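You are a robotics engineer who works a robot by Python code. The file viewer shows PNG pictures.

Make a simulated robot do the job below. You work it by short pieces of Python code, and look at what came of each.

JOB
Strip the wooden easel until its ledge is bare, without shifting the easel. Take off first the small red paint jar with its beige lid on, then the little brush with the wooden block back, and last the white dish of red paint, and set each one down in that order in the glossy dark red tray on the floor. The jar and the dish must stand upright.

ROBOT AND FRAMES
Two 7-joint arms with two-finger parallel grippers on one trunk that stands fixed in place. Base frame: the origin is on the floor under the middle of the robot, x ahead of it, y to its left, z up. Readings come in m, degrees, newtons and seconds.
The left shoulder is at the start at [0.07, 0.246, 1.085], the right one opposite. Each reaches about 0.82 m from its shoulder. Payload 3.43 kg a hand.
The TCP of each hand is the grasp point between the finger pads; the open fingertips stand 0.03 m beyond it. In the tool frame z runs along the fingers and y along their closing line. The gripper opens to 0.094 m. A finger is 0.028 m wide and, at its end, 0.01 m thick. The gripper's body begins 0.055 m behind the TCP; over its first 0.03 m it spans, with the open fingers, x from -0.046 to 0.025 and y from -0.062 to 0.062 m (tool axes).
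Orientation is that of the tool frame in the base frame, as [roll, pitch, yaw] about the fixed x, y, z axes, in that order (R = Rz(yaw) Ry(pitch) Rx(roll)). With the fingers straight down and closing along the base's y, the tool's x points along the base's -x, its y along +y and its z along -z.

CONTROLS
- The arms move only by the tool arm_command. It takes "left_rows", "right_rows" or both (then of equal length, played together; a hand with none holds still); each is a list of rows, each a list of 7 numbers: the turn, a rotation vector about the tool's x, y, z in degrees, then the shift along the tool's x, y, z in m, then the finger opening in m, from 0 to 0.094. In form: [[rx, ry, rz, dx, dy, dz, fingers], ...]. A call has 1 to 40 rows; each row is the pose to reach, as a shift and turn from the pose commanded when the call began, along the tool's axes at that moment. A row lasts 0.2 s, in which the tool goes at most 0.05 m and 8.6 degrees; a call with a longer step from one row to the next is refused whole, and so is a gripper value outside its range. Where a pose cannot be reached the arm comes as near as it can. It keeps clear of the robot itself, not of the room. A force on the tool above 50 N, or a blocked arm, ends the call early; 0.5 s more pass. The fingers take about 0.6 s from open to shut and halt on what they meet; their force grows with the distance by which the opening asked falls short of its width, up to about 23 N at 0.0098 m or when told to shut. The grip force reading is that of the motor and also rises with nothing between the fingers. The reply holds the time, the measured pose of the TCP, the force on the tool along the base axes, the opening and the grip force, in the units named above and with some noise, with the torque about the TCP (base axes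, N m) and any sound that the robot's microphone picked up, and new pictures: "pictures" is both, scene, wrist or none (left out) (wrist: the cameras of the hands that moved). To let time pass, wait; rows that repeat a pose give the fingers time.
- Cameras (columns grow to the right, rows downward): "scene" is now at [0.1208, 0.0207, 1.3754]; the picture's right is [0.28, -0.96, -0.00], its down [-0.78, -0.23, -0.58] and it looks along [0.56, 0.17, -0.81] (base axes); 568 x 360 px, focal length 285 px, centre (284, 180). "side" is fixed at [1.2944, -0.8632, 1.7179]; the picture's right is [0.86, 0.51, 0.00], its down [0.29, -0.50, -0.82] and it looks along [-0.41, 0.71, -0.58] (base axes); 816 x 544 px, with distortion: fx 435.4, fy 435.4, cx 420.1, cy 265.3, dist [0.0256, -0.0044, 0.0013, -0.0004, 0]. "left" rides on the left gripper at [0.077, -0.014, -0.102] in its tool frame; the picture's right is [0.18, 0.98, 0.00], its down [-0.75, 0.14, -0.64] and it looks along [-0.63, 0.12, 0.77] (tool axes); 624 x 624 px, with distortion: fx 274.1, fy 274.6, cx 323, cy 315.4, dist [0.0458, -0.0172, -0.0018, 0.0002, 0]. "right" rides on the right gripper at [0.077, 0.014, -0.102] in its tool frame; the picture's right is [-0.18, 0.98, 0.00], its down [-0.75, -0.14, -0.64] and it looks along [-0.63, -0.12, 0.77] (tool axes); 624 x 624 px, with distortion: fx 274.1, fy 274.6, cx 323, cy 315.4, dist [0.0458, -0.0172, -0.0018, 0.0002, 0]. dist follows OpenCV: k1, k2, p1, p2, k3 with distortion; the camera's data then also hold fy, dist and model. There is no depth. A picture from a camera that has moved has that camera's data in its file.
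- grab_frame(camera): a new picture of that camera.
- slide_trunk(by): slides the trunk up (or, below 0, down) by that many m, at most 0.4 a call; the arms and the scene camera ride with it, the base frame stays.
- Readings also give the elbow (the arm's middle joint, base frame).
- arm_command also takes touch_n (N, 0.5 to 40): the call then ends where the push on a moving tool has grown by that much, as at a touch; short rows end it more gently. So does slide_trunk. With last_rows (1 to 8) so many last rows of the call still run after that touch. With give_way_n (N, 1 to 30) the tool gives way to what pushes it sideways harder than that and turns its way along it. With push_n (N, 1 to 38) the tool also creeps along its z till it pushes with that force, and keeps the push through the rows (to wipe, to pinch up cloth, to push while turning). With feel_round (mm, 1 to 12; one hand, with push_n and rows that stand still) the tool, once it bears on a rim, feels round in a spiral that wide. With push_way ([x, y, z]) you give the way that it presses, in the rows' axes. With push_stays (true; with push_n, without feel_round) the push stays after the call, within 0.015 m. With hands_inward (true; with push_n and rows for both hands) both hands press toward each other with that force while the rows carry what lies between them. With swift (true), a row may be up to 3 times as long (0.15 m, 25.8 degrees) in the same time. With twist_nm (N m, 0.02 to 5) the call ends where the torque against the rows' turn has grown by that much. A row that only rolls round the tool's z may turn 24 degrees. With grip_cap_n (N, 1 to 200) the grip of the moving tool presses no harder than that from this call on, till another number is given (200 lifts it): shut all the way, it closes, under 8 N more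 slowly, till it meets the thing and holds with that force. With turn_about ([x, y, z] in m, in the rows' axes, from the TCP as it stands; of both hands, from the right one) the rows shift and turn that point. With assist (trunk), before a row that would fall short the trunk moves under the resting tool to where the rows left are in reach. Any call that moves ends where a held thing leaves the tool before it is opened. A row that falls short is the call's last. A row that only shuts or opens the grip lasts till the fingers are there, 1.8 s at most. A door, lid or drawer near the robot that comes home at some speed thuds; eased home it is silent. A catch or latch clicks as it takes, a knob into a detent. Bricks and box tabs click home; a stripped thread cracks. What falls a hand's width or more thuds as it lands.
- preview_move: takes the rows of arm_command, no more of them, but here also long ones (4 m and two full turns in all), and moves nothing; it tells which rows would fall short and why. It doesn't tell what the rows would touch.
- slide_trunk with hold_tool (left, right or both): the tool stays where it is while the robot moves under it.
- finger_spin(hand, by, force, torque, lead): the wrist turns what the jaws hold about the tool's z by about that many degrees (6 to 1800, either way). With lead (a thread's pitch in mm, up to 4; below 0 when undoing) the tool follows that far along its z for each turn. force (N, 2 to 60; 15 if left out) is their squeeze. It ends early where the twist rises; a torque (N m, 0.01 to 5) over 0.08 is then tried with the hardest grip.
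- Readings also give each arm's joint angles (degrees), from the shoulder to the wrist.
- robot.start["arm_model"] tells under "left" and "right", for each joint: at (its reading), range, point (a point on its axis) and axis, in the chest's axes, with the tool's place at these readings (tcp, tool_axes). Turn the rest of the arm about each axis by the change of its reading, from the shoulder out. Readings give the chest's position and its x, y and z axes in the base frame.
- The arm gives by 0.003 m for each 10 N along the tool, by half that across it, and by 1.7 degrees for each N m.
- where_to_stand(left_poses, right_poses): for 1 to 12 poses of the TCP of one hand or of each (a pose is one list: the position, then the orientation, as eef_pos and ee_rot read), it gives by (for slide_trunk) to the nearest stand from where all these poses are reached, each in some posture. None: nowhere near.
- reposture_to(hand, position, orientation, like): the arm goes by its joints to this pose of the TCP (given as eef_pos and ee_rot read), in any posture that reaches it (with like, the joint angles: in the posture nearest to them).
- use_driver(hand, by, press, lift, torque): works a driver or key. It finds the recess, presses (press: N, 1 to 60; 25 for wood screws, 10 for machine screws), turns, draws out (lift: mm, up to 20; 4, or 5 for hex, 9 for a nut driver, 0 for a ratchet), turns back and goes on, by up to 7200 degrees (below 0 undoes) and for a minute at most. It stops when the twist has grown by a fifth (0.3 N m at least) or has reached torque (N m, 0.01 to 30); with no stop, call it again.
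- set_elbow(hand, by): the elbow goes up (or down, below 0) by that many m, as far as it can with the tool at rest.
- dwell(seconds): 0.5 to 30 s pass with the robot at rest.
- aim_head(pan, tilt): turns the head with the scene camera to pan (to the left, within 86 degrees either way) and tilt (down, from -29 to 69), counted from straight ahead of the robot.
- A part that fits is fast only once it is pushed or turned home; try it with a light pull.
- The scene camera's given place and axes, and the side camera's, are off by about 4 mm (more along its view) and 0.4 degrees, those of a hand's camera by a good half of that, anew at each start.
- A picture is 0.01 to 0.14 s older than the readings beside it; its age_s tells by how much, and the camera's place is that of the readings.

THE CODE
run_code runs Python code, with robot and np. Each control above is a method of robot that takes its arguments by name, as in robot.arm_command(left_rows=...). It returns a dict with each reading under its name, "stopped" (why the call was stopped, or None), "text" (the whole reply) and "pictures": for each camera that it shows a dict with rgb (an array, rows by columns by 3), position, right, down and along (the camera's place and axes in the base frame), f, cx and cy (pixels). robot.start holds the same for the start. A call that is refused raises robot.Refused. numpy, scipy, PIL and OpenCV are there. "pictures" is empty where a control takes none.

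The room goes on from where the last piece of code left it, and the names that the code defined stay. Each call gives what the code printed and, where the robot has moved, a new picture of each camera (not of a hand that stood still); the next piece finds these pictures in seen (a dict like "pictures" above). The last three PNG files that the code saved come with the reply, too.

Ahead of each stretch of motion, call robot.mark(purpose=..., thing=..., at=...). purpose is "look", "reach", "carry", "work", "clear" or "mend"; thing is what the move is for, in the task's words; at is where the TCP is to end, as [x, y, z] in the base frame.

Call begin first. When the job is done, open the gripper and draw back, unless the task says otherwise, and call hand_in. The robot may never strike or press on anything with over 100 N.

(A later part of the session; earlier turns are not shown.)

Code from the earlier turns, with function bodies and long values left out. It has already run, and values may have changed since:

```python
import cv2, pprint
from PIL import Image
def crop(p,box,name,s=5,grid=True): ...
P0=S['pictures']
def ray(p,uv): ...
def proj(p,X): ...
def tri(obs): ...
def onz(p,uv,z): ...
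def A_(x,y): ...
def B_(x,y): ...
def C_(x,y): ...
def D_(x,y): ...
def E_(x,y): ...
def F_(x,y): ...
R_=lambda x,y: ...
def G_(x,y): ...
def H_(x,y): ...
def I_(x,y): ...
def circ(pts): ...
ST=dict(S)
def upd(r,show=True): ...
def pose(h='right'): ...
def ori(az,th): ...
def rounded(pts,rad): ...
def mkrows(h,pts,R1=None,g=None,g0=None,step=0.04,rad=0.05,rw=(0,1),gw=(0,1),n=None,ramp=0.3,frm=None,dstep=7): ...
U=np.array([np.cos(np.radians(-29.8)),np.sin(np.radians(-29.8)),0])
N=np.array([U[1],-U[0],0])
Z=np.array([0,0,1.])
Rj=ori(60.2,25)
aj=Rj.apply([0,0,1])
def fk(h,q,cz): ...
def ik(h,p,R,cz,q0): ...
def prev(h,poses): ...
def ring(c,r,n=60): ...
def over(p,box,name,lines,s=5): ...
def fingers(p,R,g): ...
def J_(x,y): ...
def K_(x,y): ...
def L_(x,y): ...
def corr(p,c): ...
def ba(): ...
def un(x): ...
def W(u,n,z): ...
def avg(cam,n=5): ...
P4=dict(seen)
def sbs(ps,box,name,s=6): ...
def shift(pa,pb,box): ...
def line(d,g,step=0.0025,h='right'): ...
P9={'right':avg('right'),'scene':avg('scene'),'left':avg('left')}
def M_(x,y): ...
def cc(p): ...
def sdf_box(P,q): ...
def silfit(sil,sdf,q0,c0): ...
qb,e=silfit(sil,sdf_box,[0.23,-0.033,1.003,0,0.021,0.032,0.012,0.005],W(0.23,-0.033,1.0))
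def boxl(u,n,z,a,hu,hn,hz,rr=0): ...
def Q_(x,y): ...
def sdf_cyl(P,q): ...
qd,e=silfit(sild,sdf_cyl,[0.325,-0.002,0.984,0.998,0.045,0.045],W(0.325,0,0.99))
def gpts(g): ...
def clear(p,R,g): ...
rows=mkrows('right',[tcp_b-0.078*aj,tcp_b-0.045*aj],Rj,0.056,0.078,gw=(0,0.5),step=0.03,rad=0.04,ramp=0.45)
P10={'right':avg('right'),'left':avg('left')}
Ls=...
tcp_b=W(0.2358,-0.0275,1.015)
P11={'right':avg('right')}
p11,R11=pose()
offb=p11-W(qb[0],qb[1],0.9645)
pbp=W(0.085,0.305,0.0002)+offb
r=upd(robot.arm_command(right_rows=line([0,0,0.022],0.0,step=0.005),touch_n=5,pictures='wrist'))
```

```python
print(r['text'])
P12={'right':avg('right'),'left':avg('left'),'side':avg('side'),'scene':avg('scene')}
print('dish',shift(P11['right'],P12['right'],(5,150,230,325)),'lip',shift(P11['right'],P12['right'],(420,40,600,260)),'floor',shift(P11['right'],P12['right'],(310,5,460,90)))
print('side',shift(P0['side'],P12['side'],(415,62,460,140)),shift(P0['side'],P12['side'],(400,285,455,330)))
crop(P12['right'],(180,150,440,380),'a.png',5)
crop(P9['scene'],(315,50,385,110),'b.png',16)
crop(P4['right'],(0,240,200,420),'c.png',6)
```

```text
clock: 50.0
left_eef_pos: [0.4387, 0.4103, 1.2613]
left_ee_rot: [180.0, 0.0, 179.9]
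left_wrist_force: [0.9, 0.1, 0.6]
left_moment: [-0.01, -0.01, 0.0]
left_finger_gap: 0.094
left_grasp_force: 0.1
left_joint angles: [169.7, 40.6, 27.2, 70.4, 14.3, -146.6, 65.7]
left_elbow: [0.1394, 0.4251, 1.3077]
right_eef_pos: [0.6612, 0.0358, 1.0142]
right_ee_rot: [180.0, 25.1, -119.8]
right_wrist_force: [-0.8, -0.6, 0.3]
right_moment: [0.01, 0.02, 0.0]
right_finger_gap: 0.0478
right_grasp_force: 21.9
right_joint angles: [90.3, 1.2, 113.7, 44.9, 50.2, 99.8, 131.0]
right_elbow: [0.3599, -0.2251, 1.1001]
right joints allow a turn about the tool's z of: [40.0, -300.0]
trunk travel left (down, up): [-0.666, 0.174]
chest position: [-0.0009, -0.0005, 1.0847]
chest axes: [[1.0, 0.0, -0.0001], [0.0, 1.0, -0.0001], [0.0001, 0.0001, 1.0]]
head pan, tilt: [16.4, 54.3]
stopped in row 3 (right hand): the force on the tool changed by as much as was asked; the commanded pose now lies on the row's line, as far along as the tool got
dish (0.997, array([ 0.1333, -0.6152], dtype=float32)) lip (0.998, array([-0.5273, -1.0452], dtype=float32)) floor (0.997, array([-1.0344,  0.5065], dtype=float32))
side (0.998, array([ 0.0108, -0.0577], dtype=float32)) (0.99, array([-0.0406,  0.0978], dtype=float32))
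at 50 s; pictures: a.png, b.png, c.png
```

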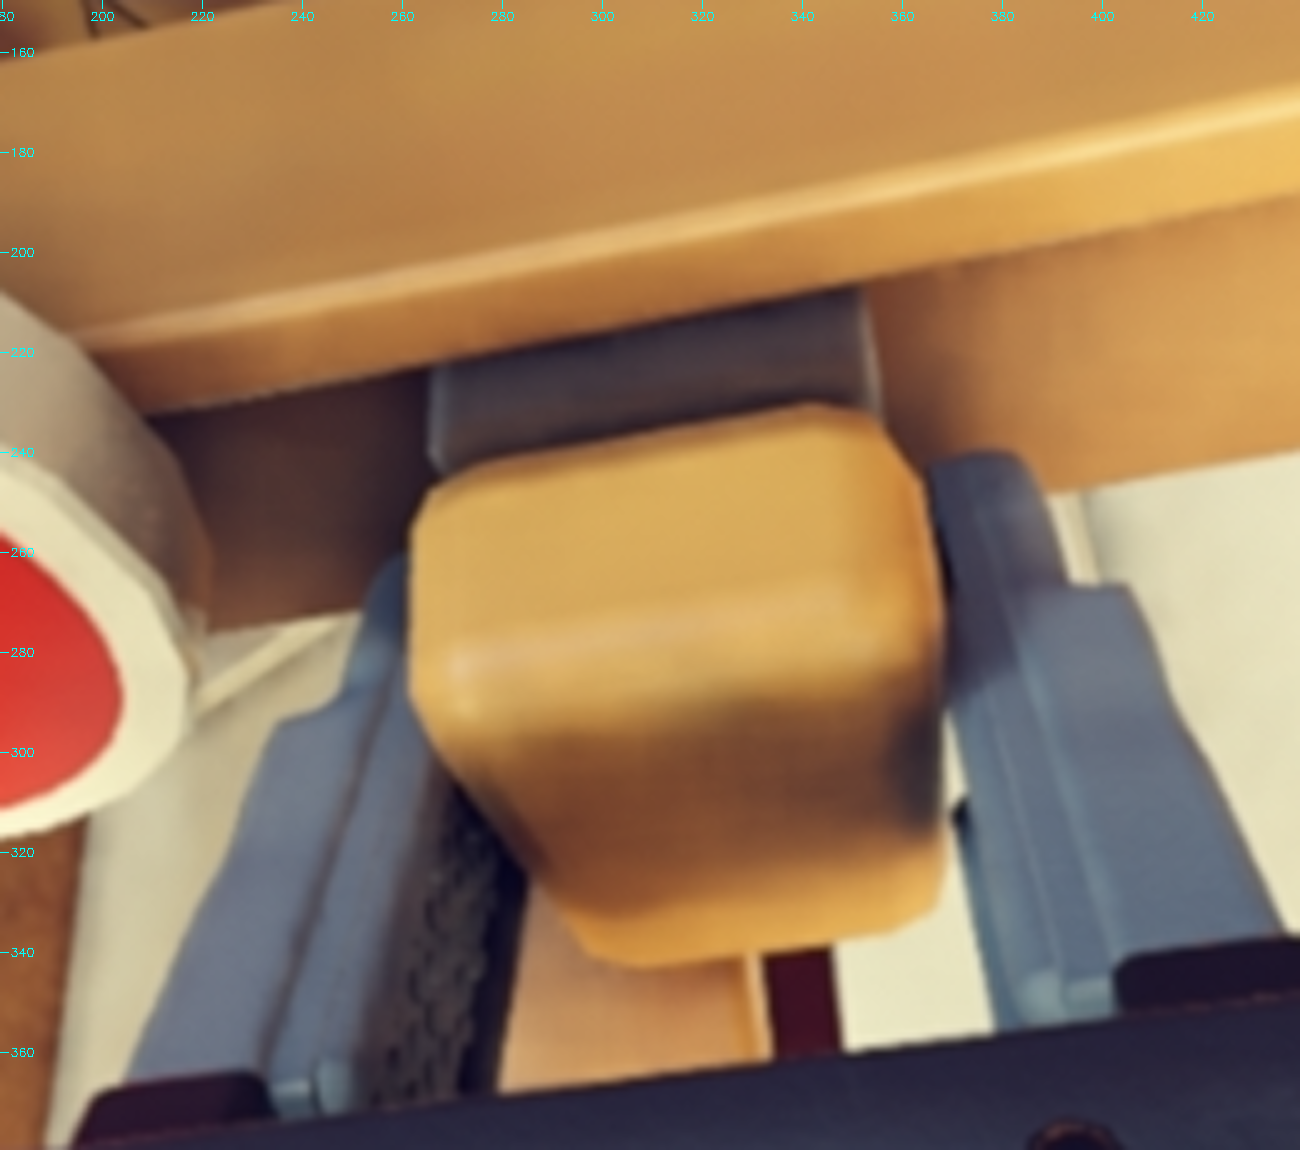

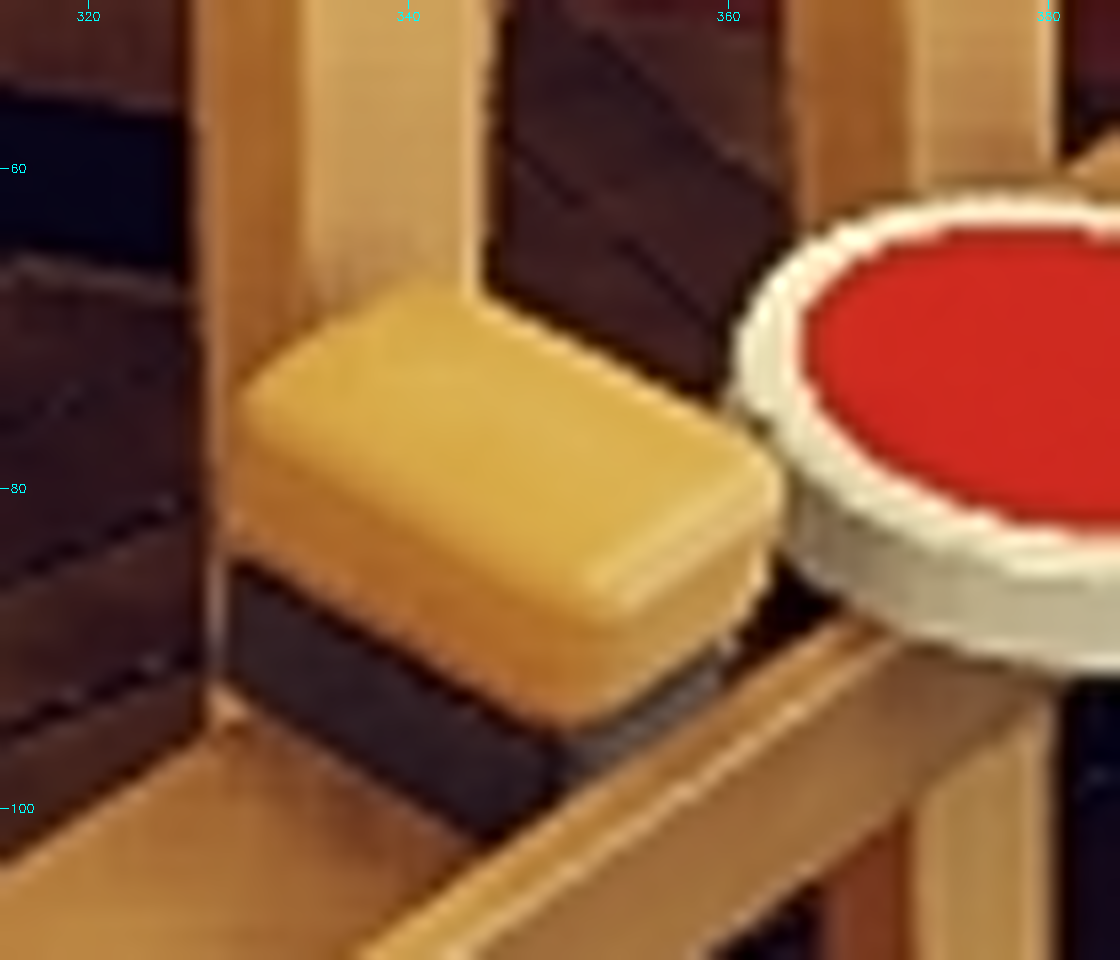

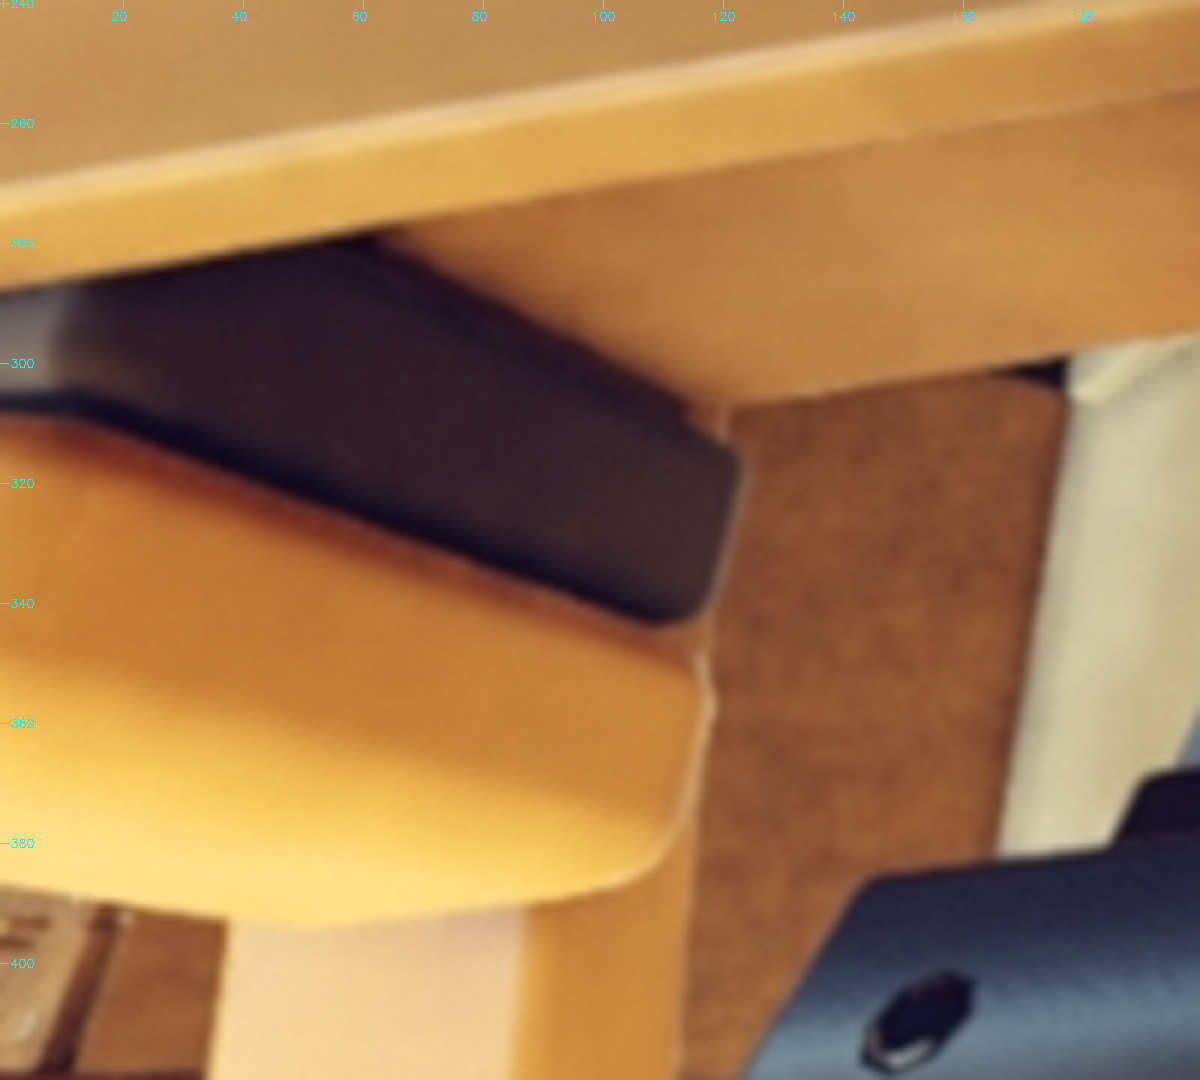

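```python
robot.mark(purpose='work',thing='little brush with the wooden block back',at=[float(v) for v in p11+0.022*Z])
rows=line([0,0,0.0016],0.0,step=0.0008);rows+=[rows[-1]]*3
r=upd(robot.arm_command(right_rows=rows),False)
def rep(r):
    print(r['stopped'],un(pose()[0]),r.get('right_mean force'),r['right_wrist_force'],r['right_moment'],r['right_finger_gap'])
    p=avg('right',2);s=avg('side',3)
    print(' brush',shift(P11['right'],p,(268,228,365,335)),'dish',shift(P11['right'],p,(5,150,230,325)),'lip',shift(P11['right'],p,(420,40,600,260)),'floor',shift(P11['right'],p,(310,5,460,90)))
    print(' side',shift(P12['side'],s,(415,62,460,140)),shift(P12['side'],s,(400,285,455,330)))
rep(r)
```

```text
None [ 0.2351 -0.0274  1.0145] [-1.3, 1.11, -1.84] [1.2, 0.4, -1.4] [0.04, -0.03, 0.05] 0.0478
 brush (0.999, array([0.0946, 0.0173], dtype=float32)) dish (0.995, array([ 0.3336, -1.3058], dtype=float32)) lip (0.972, array([-0.4181, -1.394 ], dtype=float32)) floor (0.97, array([-0.6054, -0.2801], dtype=float32))
 side (1.0, array([ 0.0001, -0.0089], dtype=float32)) (1.0, array([ 0.0072, -0.0007], dtype=float32))
at 51 s; pictures: scene, side
```

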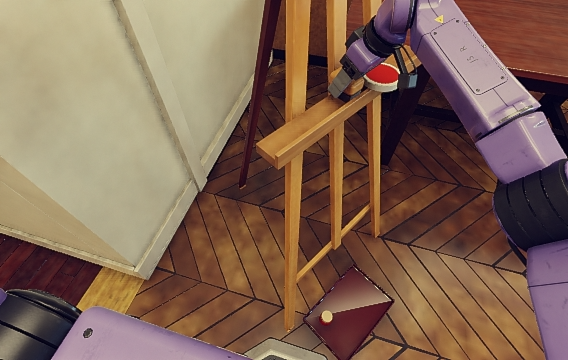

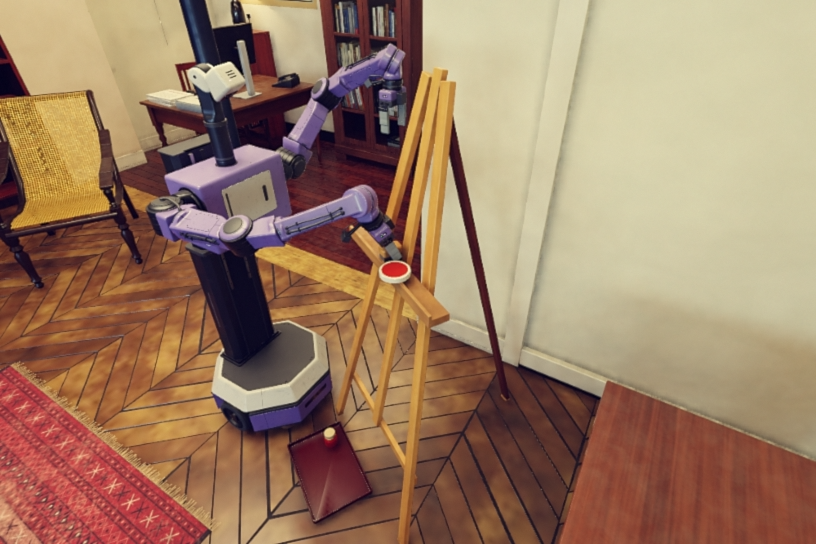

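```python
rows=line([0,0,0.004],0.0,step=0.0007);rows+=[rows[-1]]*2
r=upd(robot.arm_command(right_rows=rows,touch_n=7),False)
rep(r)
```

```text
stopped in row 6 (right hand): the force on the tool changed by as much as was asked; the commanded pose now lies on the row's line, as far along as the tool got [ 0.235  -0.028   1.0163] None [0.8, -0.2, -1.9] [0.02, -0.04, 0.02] 0.0478
 brush (1.0, array([0.047 , 0.0069], dtype=float32)) dish (0.99, array([ 0.6518, -2.4445], dtype=float32)) lip (0.997, array([-0.9555, -2.8362], dtype=float32)) floor (0.956, array([-1.6389, -0.3858], dtype=float32))
 side (1.0, array([ 0.0008, -0.0123], dtype=float32)) (1.0, array([-0.0068,  0.0042], dtype=float32))
at 53 s; pictures: scene, side
```

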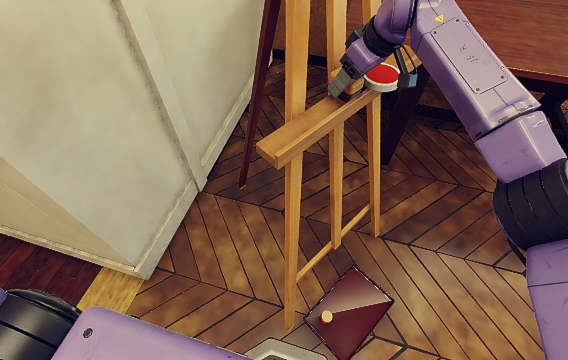

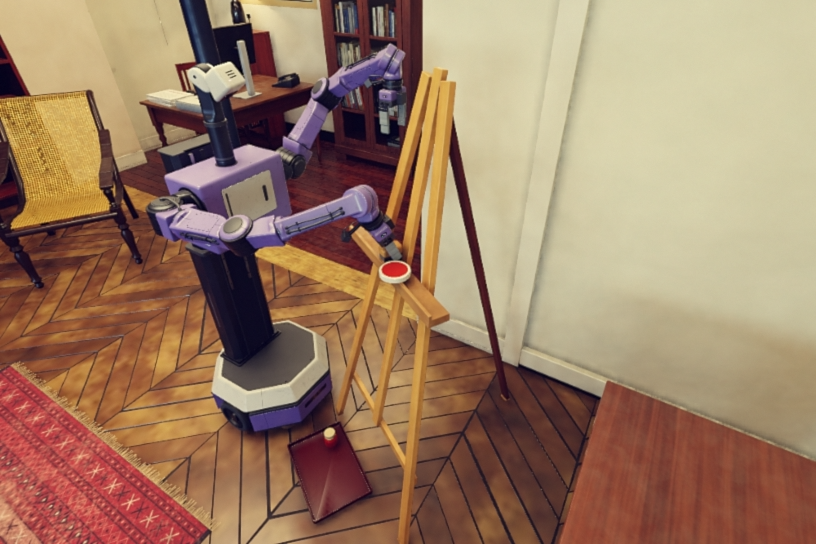

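```python
rows=line(0.007*Z-0.0005*N,0.0,step=0.0006);rows+=[rows[-1]]*2
r=upd(robot.arm_command(right_rows=rows,touch_n=9),False)
rep(r)
```

```text
None [ 0.2349 -0.0276  1.0224] [-0.07, -0.13, -0.45] [0.0, 0.3, -0.3] [-0.02, -0.02, 0.03] 0.0478
 brush (0.995, array([ 0.0134, -0.1062], dtype=float32)) dish (0.904, array([  4.2688, -16.3913], dtype=float32)) lip (0.953, array([ -3.8273, -12.904 ], dtype=float32)) floor (0.985, array([ 0.7164, -0.9024], dtype=float32))
 side (1.0, array([ 0.0078, -0.019 ], dtype=float32)) (1.0, array([-0.0112,  0.016 ], dtype=float32))
at 56 s; pictures: scene, right, side
```

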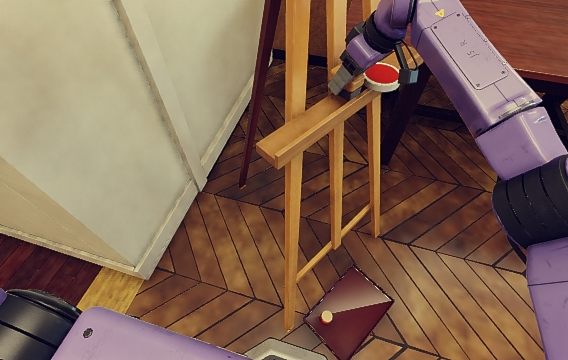

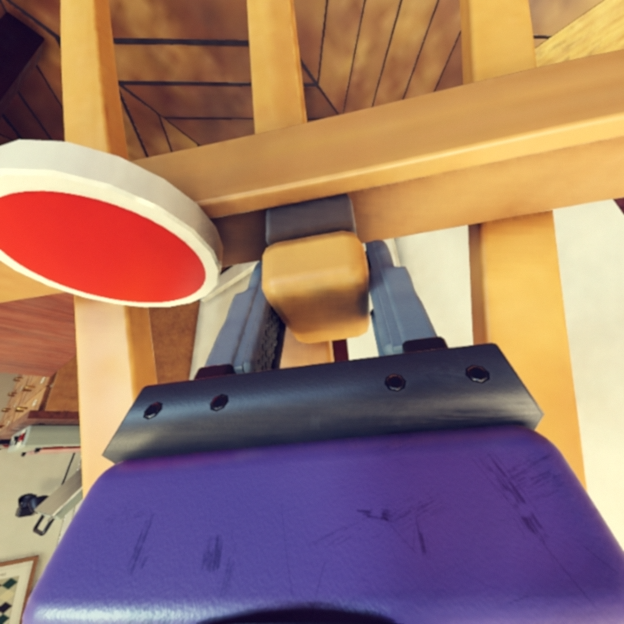

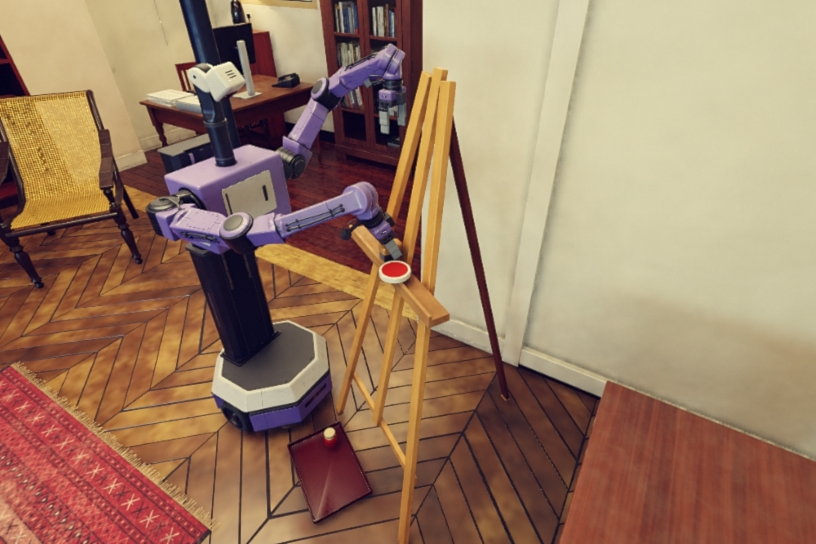

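```python
P13={'right':avg('right')}
robot.mark(purpose='carry',thing='little brush with the wooden block back',at=[float(v) for v in pbp])
r=upd(robot.arm_command(right_rows=line(0.02*Z-0.0012*N-0.002*U,0.0,step=0.004),touch_n=5,pictures='wrist'),False)
c,s=shift(P11['right'],r['pictures']['right'],(268,228,365,335));print(r['stopped'],un(pose()[0]),c,s,r['right_finger_gap'])
P14={'right':avg('right')}
if r['stopped'] is None and np.abs(s).max()<1:
    p0,R0=pose()
    rows=mkrows('right',[p0+0.03*Z-0.008*U,np.r_[pbp[:2],p0[2]+0.01],pbp+0.48*Z],Rj,0.0,step=0.04,rad=[0.025,0.16],ramp=0.28)
    print(len(rows))
    r=upd(robot.arm_command(right_rows=rows,pictures='wrist'))
    print(shift(P11['right'],r['pictures']['right'],(268,228,365,335)))
```

```text
None [ 0.2337 -0.0286  1.0438] 0.957 [-2.3245  0.2709] 0.0478
at 58 s; pictures: scene, right, side
```

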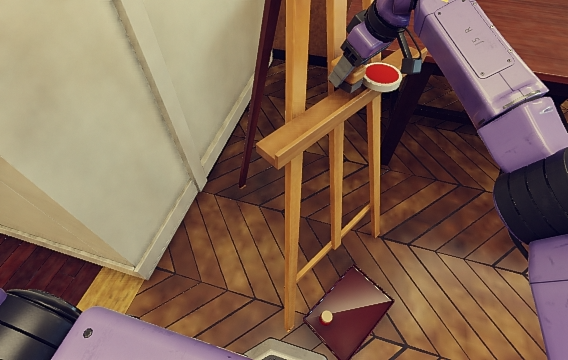

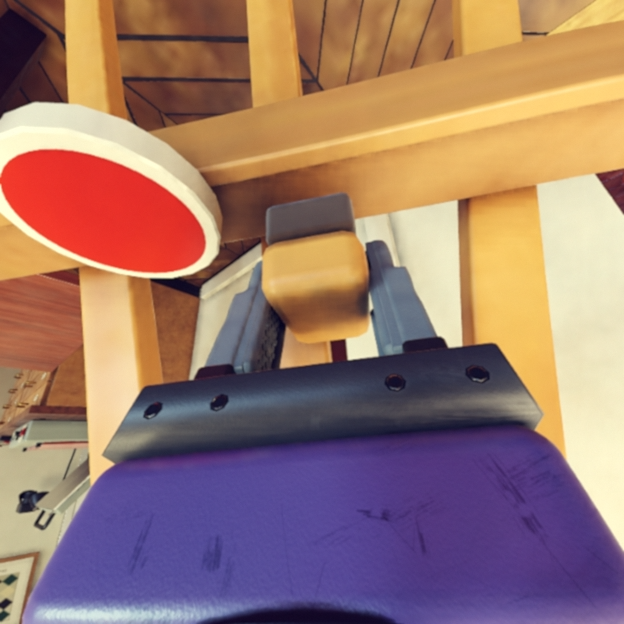

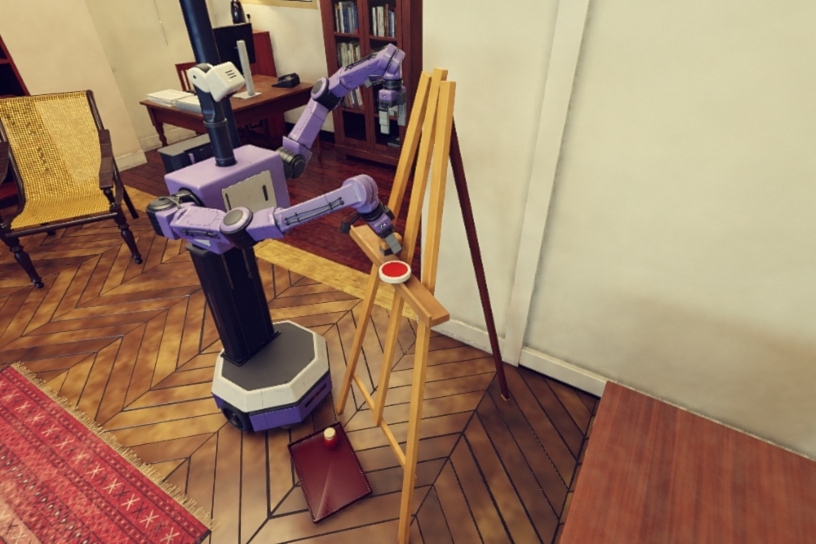

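```python
robot.mark(purpose='carry',thing='little brush with the wooden block back',at=[float(v) for v in pbp])
p0,R0=pose()
rows=mkrows('right',[p0+0.025*Z-0.008*U+0.005*N,np.r_[pbp[:2],p0[2]+0.005],pbp+0.48*Z],Rj,0.0,step=0.04,rad=[0.022,0.18],ramp=0.28)
print(len(rows))
r=upd(robot.arm_command(right_rows=rows))
```

```text
30
stopped: None
  clock 63.8
  right_eef_pos [0.36, -0.1804, 0.5321]
  right_ee_rot [179.7, 25.0, -119.8]
  right_wrist_force [-0.4, 0.8, -0.3]
  right_moment [-0.01, 0.02, 0.02]
  right_finger_gap 0.0478
  right_grasp_force 22.2
  right_joint angles [22.9, 53.1, 103.0, 97.8, 35.1, 36.9, 163.0]
  right_elbow [0.1524, -0.4609, 0.9037]
  left_eef_pos [0.4394, 0.4103, 1.2618]
  left_elbow [0.1367, 0.4265, 1.3062]
  chest position [0.001, 0.0, 1.0853]
  * right joints allow a turn about the tool's z of [40.0, -360.0]
at 64 s; pictures: scene, right, side
```

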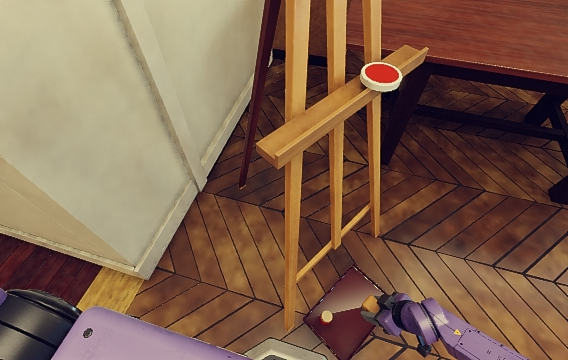

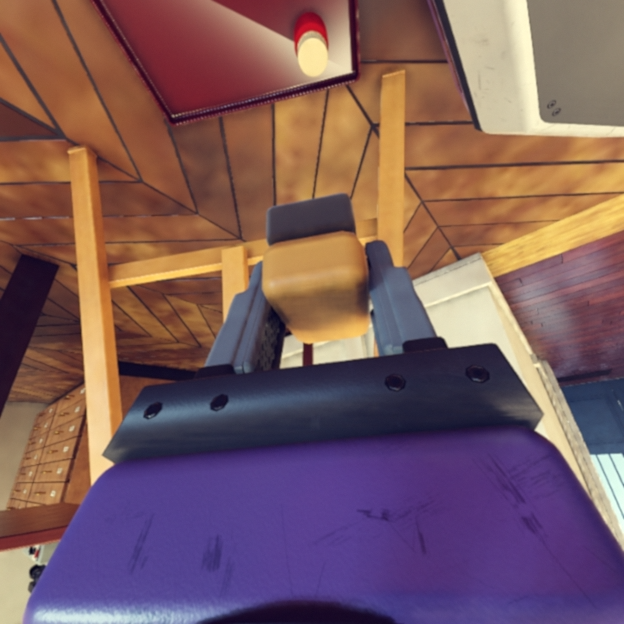

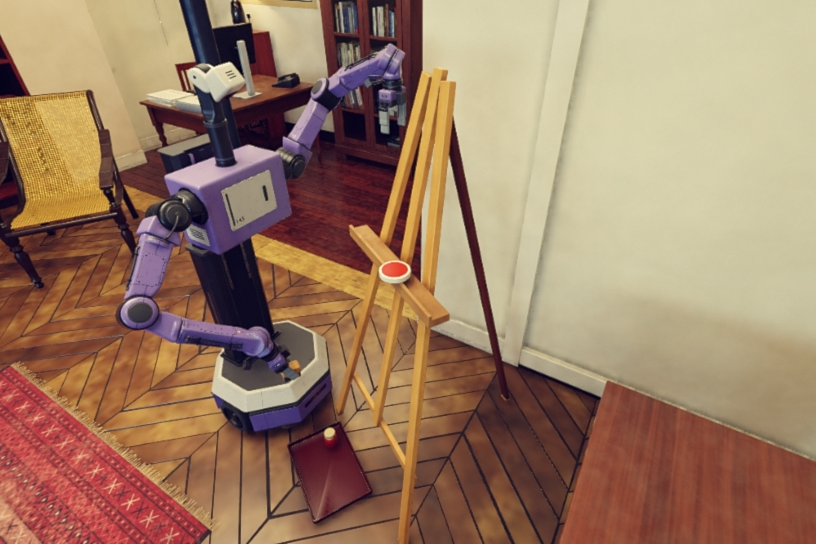

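```python
P15={'scene':avg('scene'),'left':avg('left'),'side':avg('side')}
robot.mark(purpose='carry',thing='little brush with the wooden block back',at=[float(v) for v in pbp])
r=upd(robot.slide_trunk(by=-0.4),False);print(r['stopped'],r['right_eef_pos'])
if r['stopped'] is None:
    r=upd(robot.arm_command(right_rows=mkrows('right',[pbp+0.012*Z],Rj,0.0,step=0.02)),False)
if r['stopped'] is None:
    r=upd(robot.arm_command(right_rows=line([0,0,-0.022],0.0),touch_n=2.5))
```

```text
None [0.36, -0.1807, 0.1318]
stopped: stopped in row 8 (right hand): the force on the tool changed by as much as was asked; the commanded pose now lies on the row's line, as far along as the tool got
  clock 72.8
  right_eef_pos [0.3614, -0.1851, 0.0471]
  right_ee_rot [179.8, 25.0, -119.8]
  right_wrist_force [-0.1, -0.7, 1.4]
  right_moment [-0.04, -0.01, -0.01]
  right_finger_gap 0.0477
  right_grasp_force 22.2
  right_joint angles [22.1, 41.4, 99.7, 75.8, 46.0, 25.1, 154.5]
  right_elbow [0.1613, -0.4167, 0.4658]
  left_eef_pos [0.4407, 0.4098, 0.8606]
  left_elbow [0.1343, 0.4237, 0.9051]
  chest position [0.0007, 0.0007, 0.6855]
  * right joints allow a turn about the tool's z of [50.0, -360.0]
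  * stopped in row 8 (right hand) the force on the tool changed by as much as was asked; the commanded pose now lies on the row's line, as far along as the tool got
at 73 s; pictures: scene, right, left, side
```

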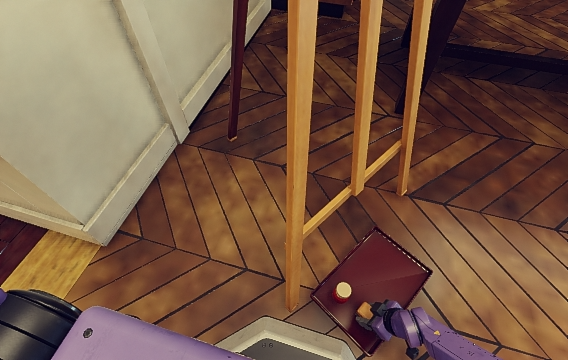

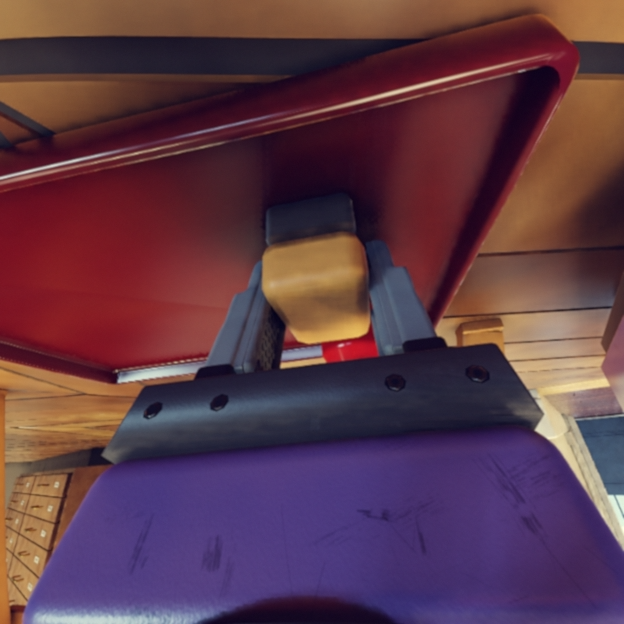

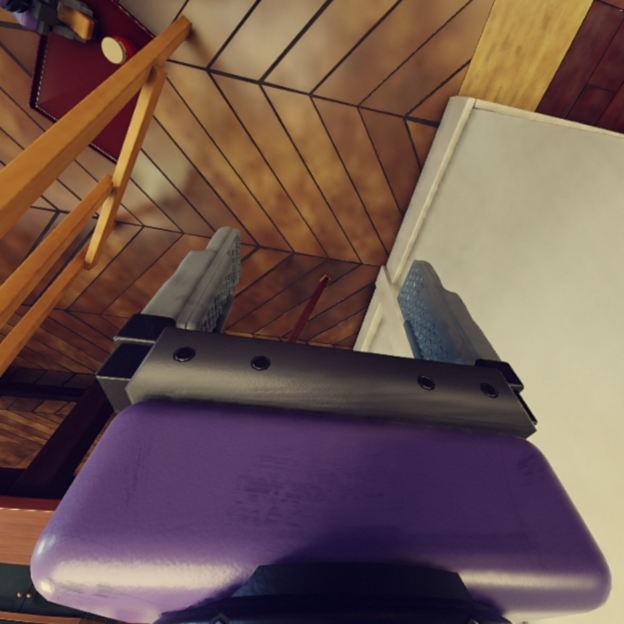

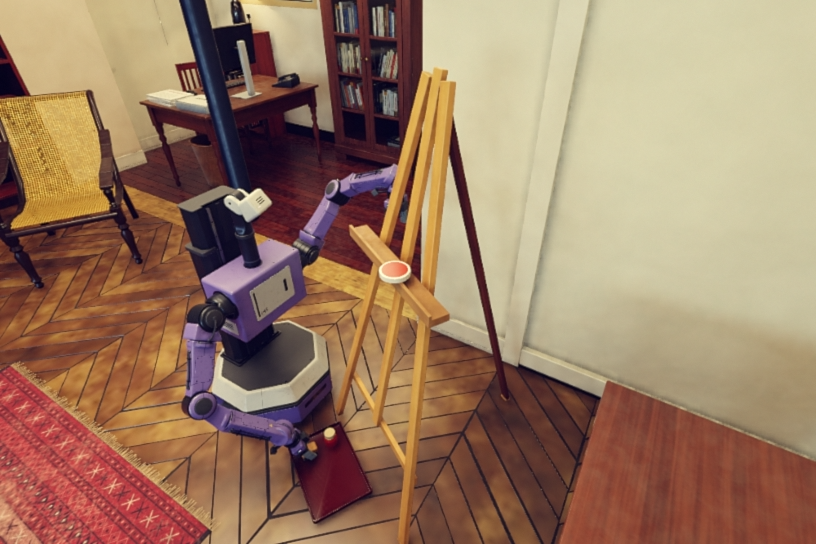

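```python
DC=W(qd[0],qd[1],0)
def dishpose(c,zb,az,th,d=0.003):
    R=ori(az,th);h=np.array([np.cos(np.radians(az)),np.sin(np.radians(az)),0])
    C=np.r_[c[:2],zb]-d*h
    return C-R.apply([0.014,0,0.03]),R
for az,th in[(60,35),(55,33),(50,33),(45,33),(45,30),(40,30)]:
    p,R=dishpose(DC,0.984,az,th);a=R.apply([0,0,1])
    pp,_=dishpose(W(0.205,0.262,0),0.001,az,th)
    print(az,th,round(np.linalg.norm(p-0.19*a-[0.07,-0.246,1.085]),3),round(np.linalg.norm(pp-0.19*a-[0.07,-0.246,0.685]),3),
      prev('right',[(pose()[0]+0.13*Z,Rj),(p-0.32*Z+0.12*N,R),(p-0.4*Z-0.04*a,R),(p-0.4*Z,R),(p-0.37*Z+0.005*N,R),(np.r_[pp[:2],0.55],R),(pp+0.1*Z,R),(pp-0.008*Z,R)]))
```

```text
60 35 0.616 0.617 every row is in reach
55 33 0.614 0.61 every row is in reach
50 33 0.607 0.605 every row is in reach
45 33 0.602 0.6 every row is in reach
45 30 0.611 0.6 every row is in reach
40 30 0.607 0.596 every row is in reach
at 73 s; pictures: scene, side
```

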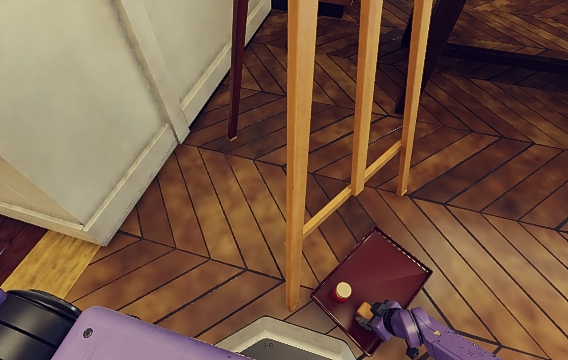

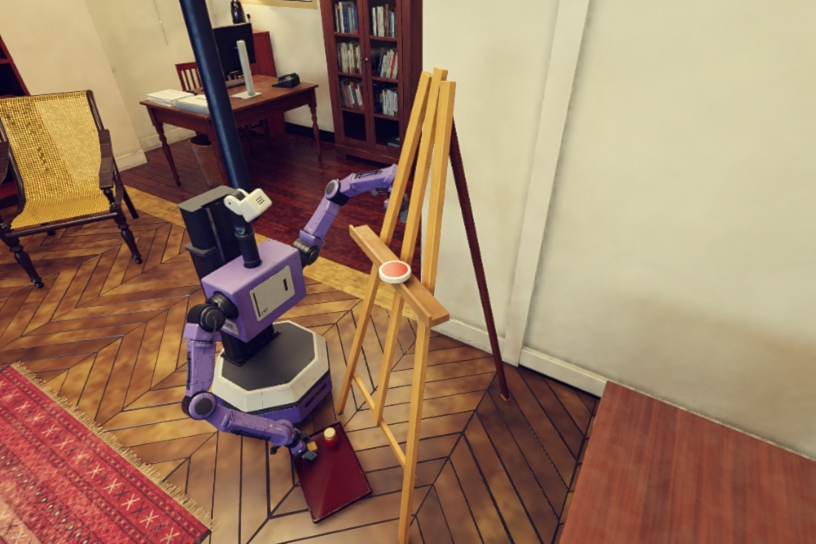

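```python
def rect(p,z,c,half=0.055,n=660):
    g=np.linspace(-half,half,n);uu,nn=np.meshgrid(g,g)
    X=c+uu.reshape(-1,1)*U+nn.reshape(-1,1)*N;X[:,2]=z
    q=cc(p);d=(X-q['position'])@np.array([q['right'],q['down'],q['along']]).T
    x,y=d[:,0]/d[:,2],d[:,1]/d[:,2];k1,k2,p1,p2,_=q.get('dist',np.zeros(5));r2=x*x+y*y;s=1+k1*r2+k2*r2*r2
    mx=(x*s+2*p1*x*y+p2*(r2+2*x*x))*q['f']+q['cx'];my=(y*s+p1*(r2+2*y*y)+2*p2*x*y)*q.get('fy',q['f'])+q['cy']
    im=cv2.remap(p['rgb'],mx.reshape(n,n).astype(np.float32),my.reshape(n,n).astype(np.float32),cv2.INTER_CUBIC)
    for a in range(0,360,5):
        cv2.circle(im,(int(n/2+0.045/half*n/2*np.cos(np.radians(a))),int(n/2+0.045/half*n/2*np.sin(np.radians(a)))),2 if a%15==0 else 0,(0,0,255),-1)
    return im
Image.fromarray(np.hstack([rect(P10['right'],qd[3],DC),rect(P10['right'],qd[2],DC)])).save('a.png')
Image.fromarray(np.hstack([rect(P14['right'],qd[3],DC),rect(P14['right'],qd[2],DC)])).save('b.png')
crop(P11['right'],(0,140,240,335),'c.png',6)
```

```text
at 73 s; pictures: a.png, b.png, c.png
```

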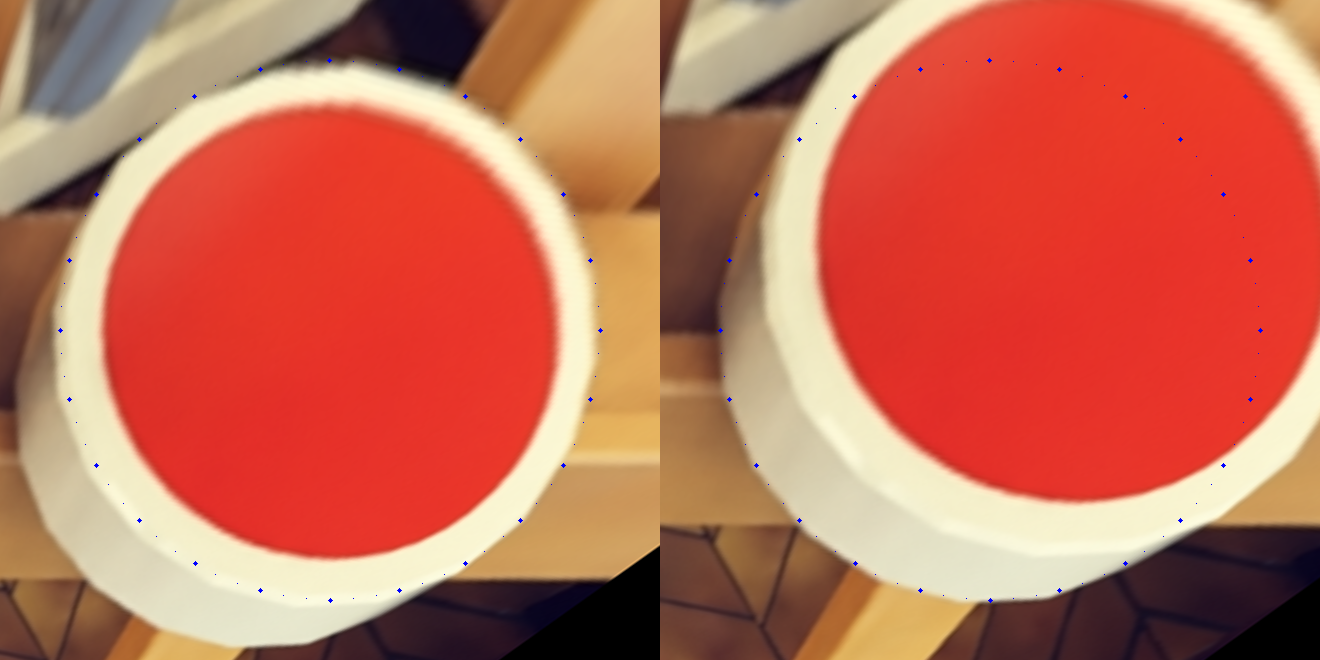

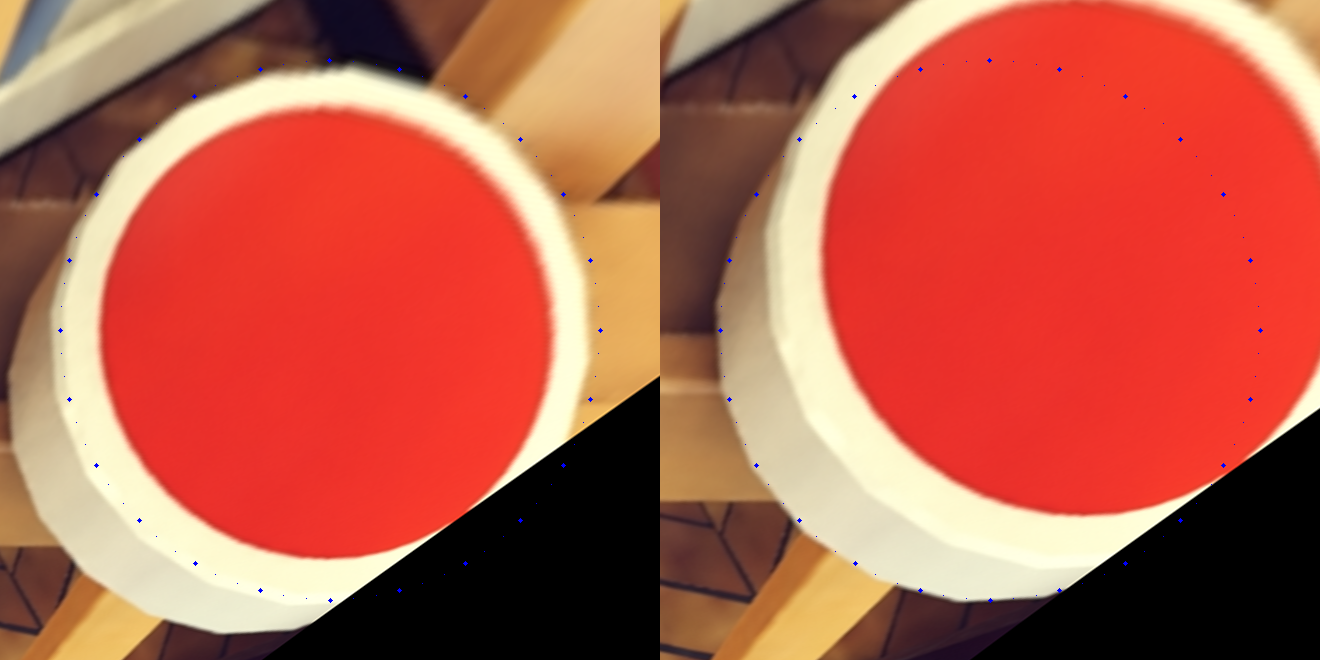

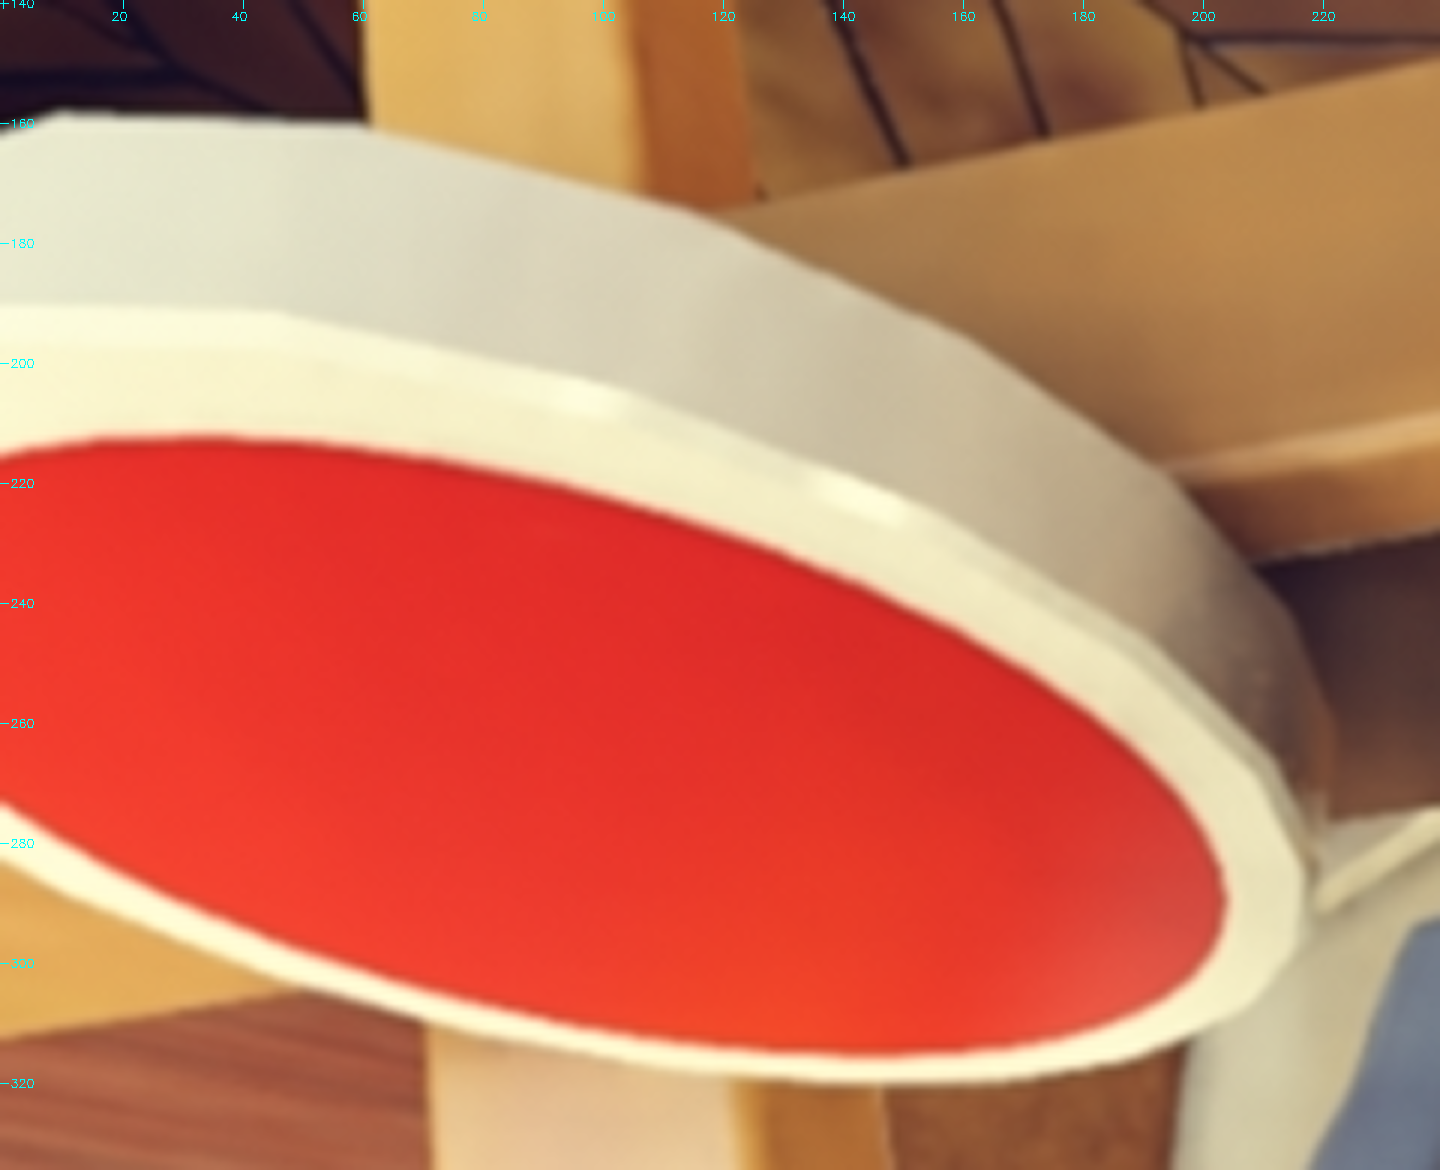

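```python
AZ,TH=48,33
tcp_d,Rd=dishpose(DC,0.984,AZ,TH);ad=Rd.apply([0,0,1]);hd=np.array([np.cos(np.radians(AZ)),np.sin(np.radians(AZ)),0]);yd=Rd.apply([0,1,0])
up=tcp_d-0.125*hd;up[2]=0.68;print(un(up))
p0,R0=pose()
robot.mark(purpose='clear',thing='little brush with the wooden block back',at=[float(v) for v in up])
rows=[[0,0,0,0,0,0,0.055],[0,0,0,0,0,0,0.072]]+mkrows('right',[p0+0.13*Z+0.02*N,up],Rd,0.094,0.072,gw=(0,0.1),rw=(0.15,0.9),step=0.045,rad=0.06,ramp=0.28)
r=upd(robot.arm_command(right_rows=rows))
P16={'scene':avg('scene')}
crop(P16['scene'],(290,210,450,360),'a.png',5)
if r['stopped'] is None:
    robot.mark(purpose='reach',thing='white dish of red paint',at=[float(v) for v in tcp_d])
    r=upd(robot.slide_trunk(by=0.4))
```

```text
[0.2983 0.1274 0.68  ]
stopped: None
  clock 78.4
  right_eef_pos [0.6367, -0.1269, 0.6825]
  right_ee_rot [-179.9, 33.1, -132.2]
  right_wrist_force [-0.2, 0.6, 0.4]
  right_moment [-0.03, -0.03, -0.03]
  right_finger_gap 0.0936
  right_grasp_force 0.1
  right_joint angles [89.4, 34.1, 117.2, 78.4, 55.5, 100.1, 144.5]
  right_elbow [0.3256, -0.3853, 0.6974]
  left_eef_pos [0.4409, 0.4097, 0.8606]
  left_elbow [0.1371, 0.4277, 0.9067]
  chest position [0.0008, 0.0007, 0.686]
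  * right joints allow a turn about the tool's z of [30.0, -320.0]
stopped: None
  clock 83.7
  right_eef_pos [0.6368, -0.1282, 1.0816]
  right_ee_rot [-179.8, 33.0, -132.2]
  right_wrist_force [-0.2, 0.3, 0.7]
  right_moment [-0.01, -0.03, -0.01]
  right_finger_gap 0.0936
  right_grasp_force 0.0
  right_joint angles [88.7, 33.8, 118.4, 78.3, 54.3, 100.9, 144.1]
  right_elbow [0.3232, -0.3848, 1.0923]
  left_eef_pos [0.4403, 0.4113, 1.2611]
  left_elbow [0.1402, 0.4264, 1.3045]
  chest position [0.0, 0.0014, 1.0859]
at 84 s; pictures: scene, right, left, side, a.png
```

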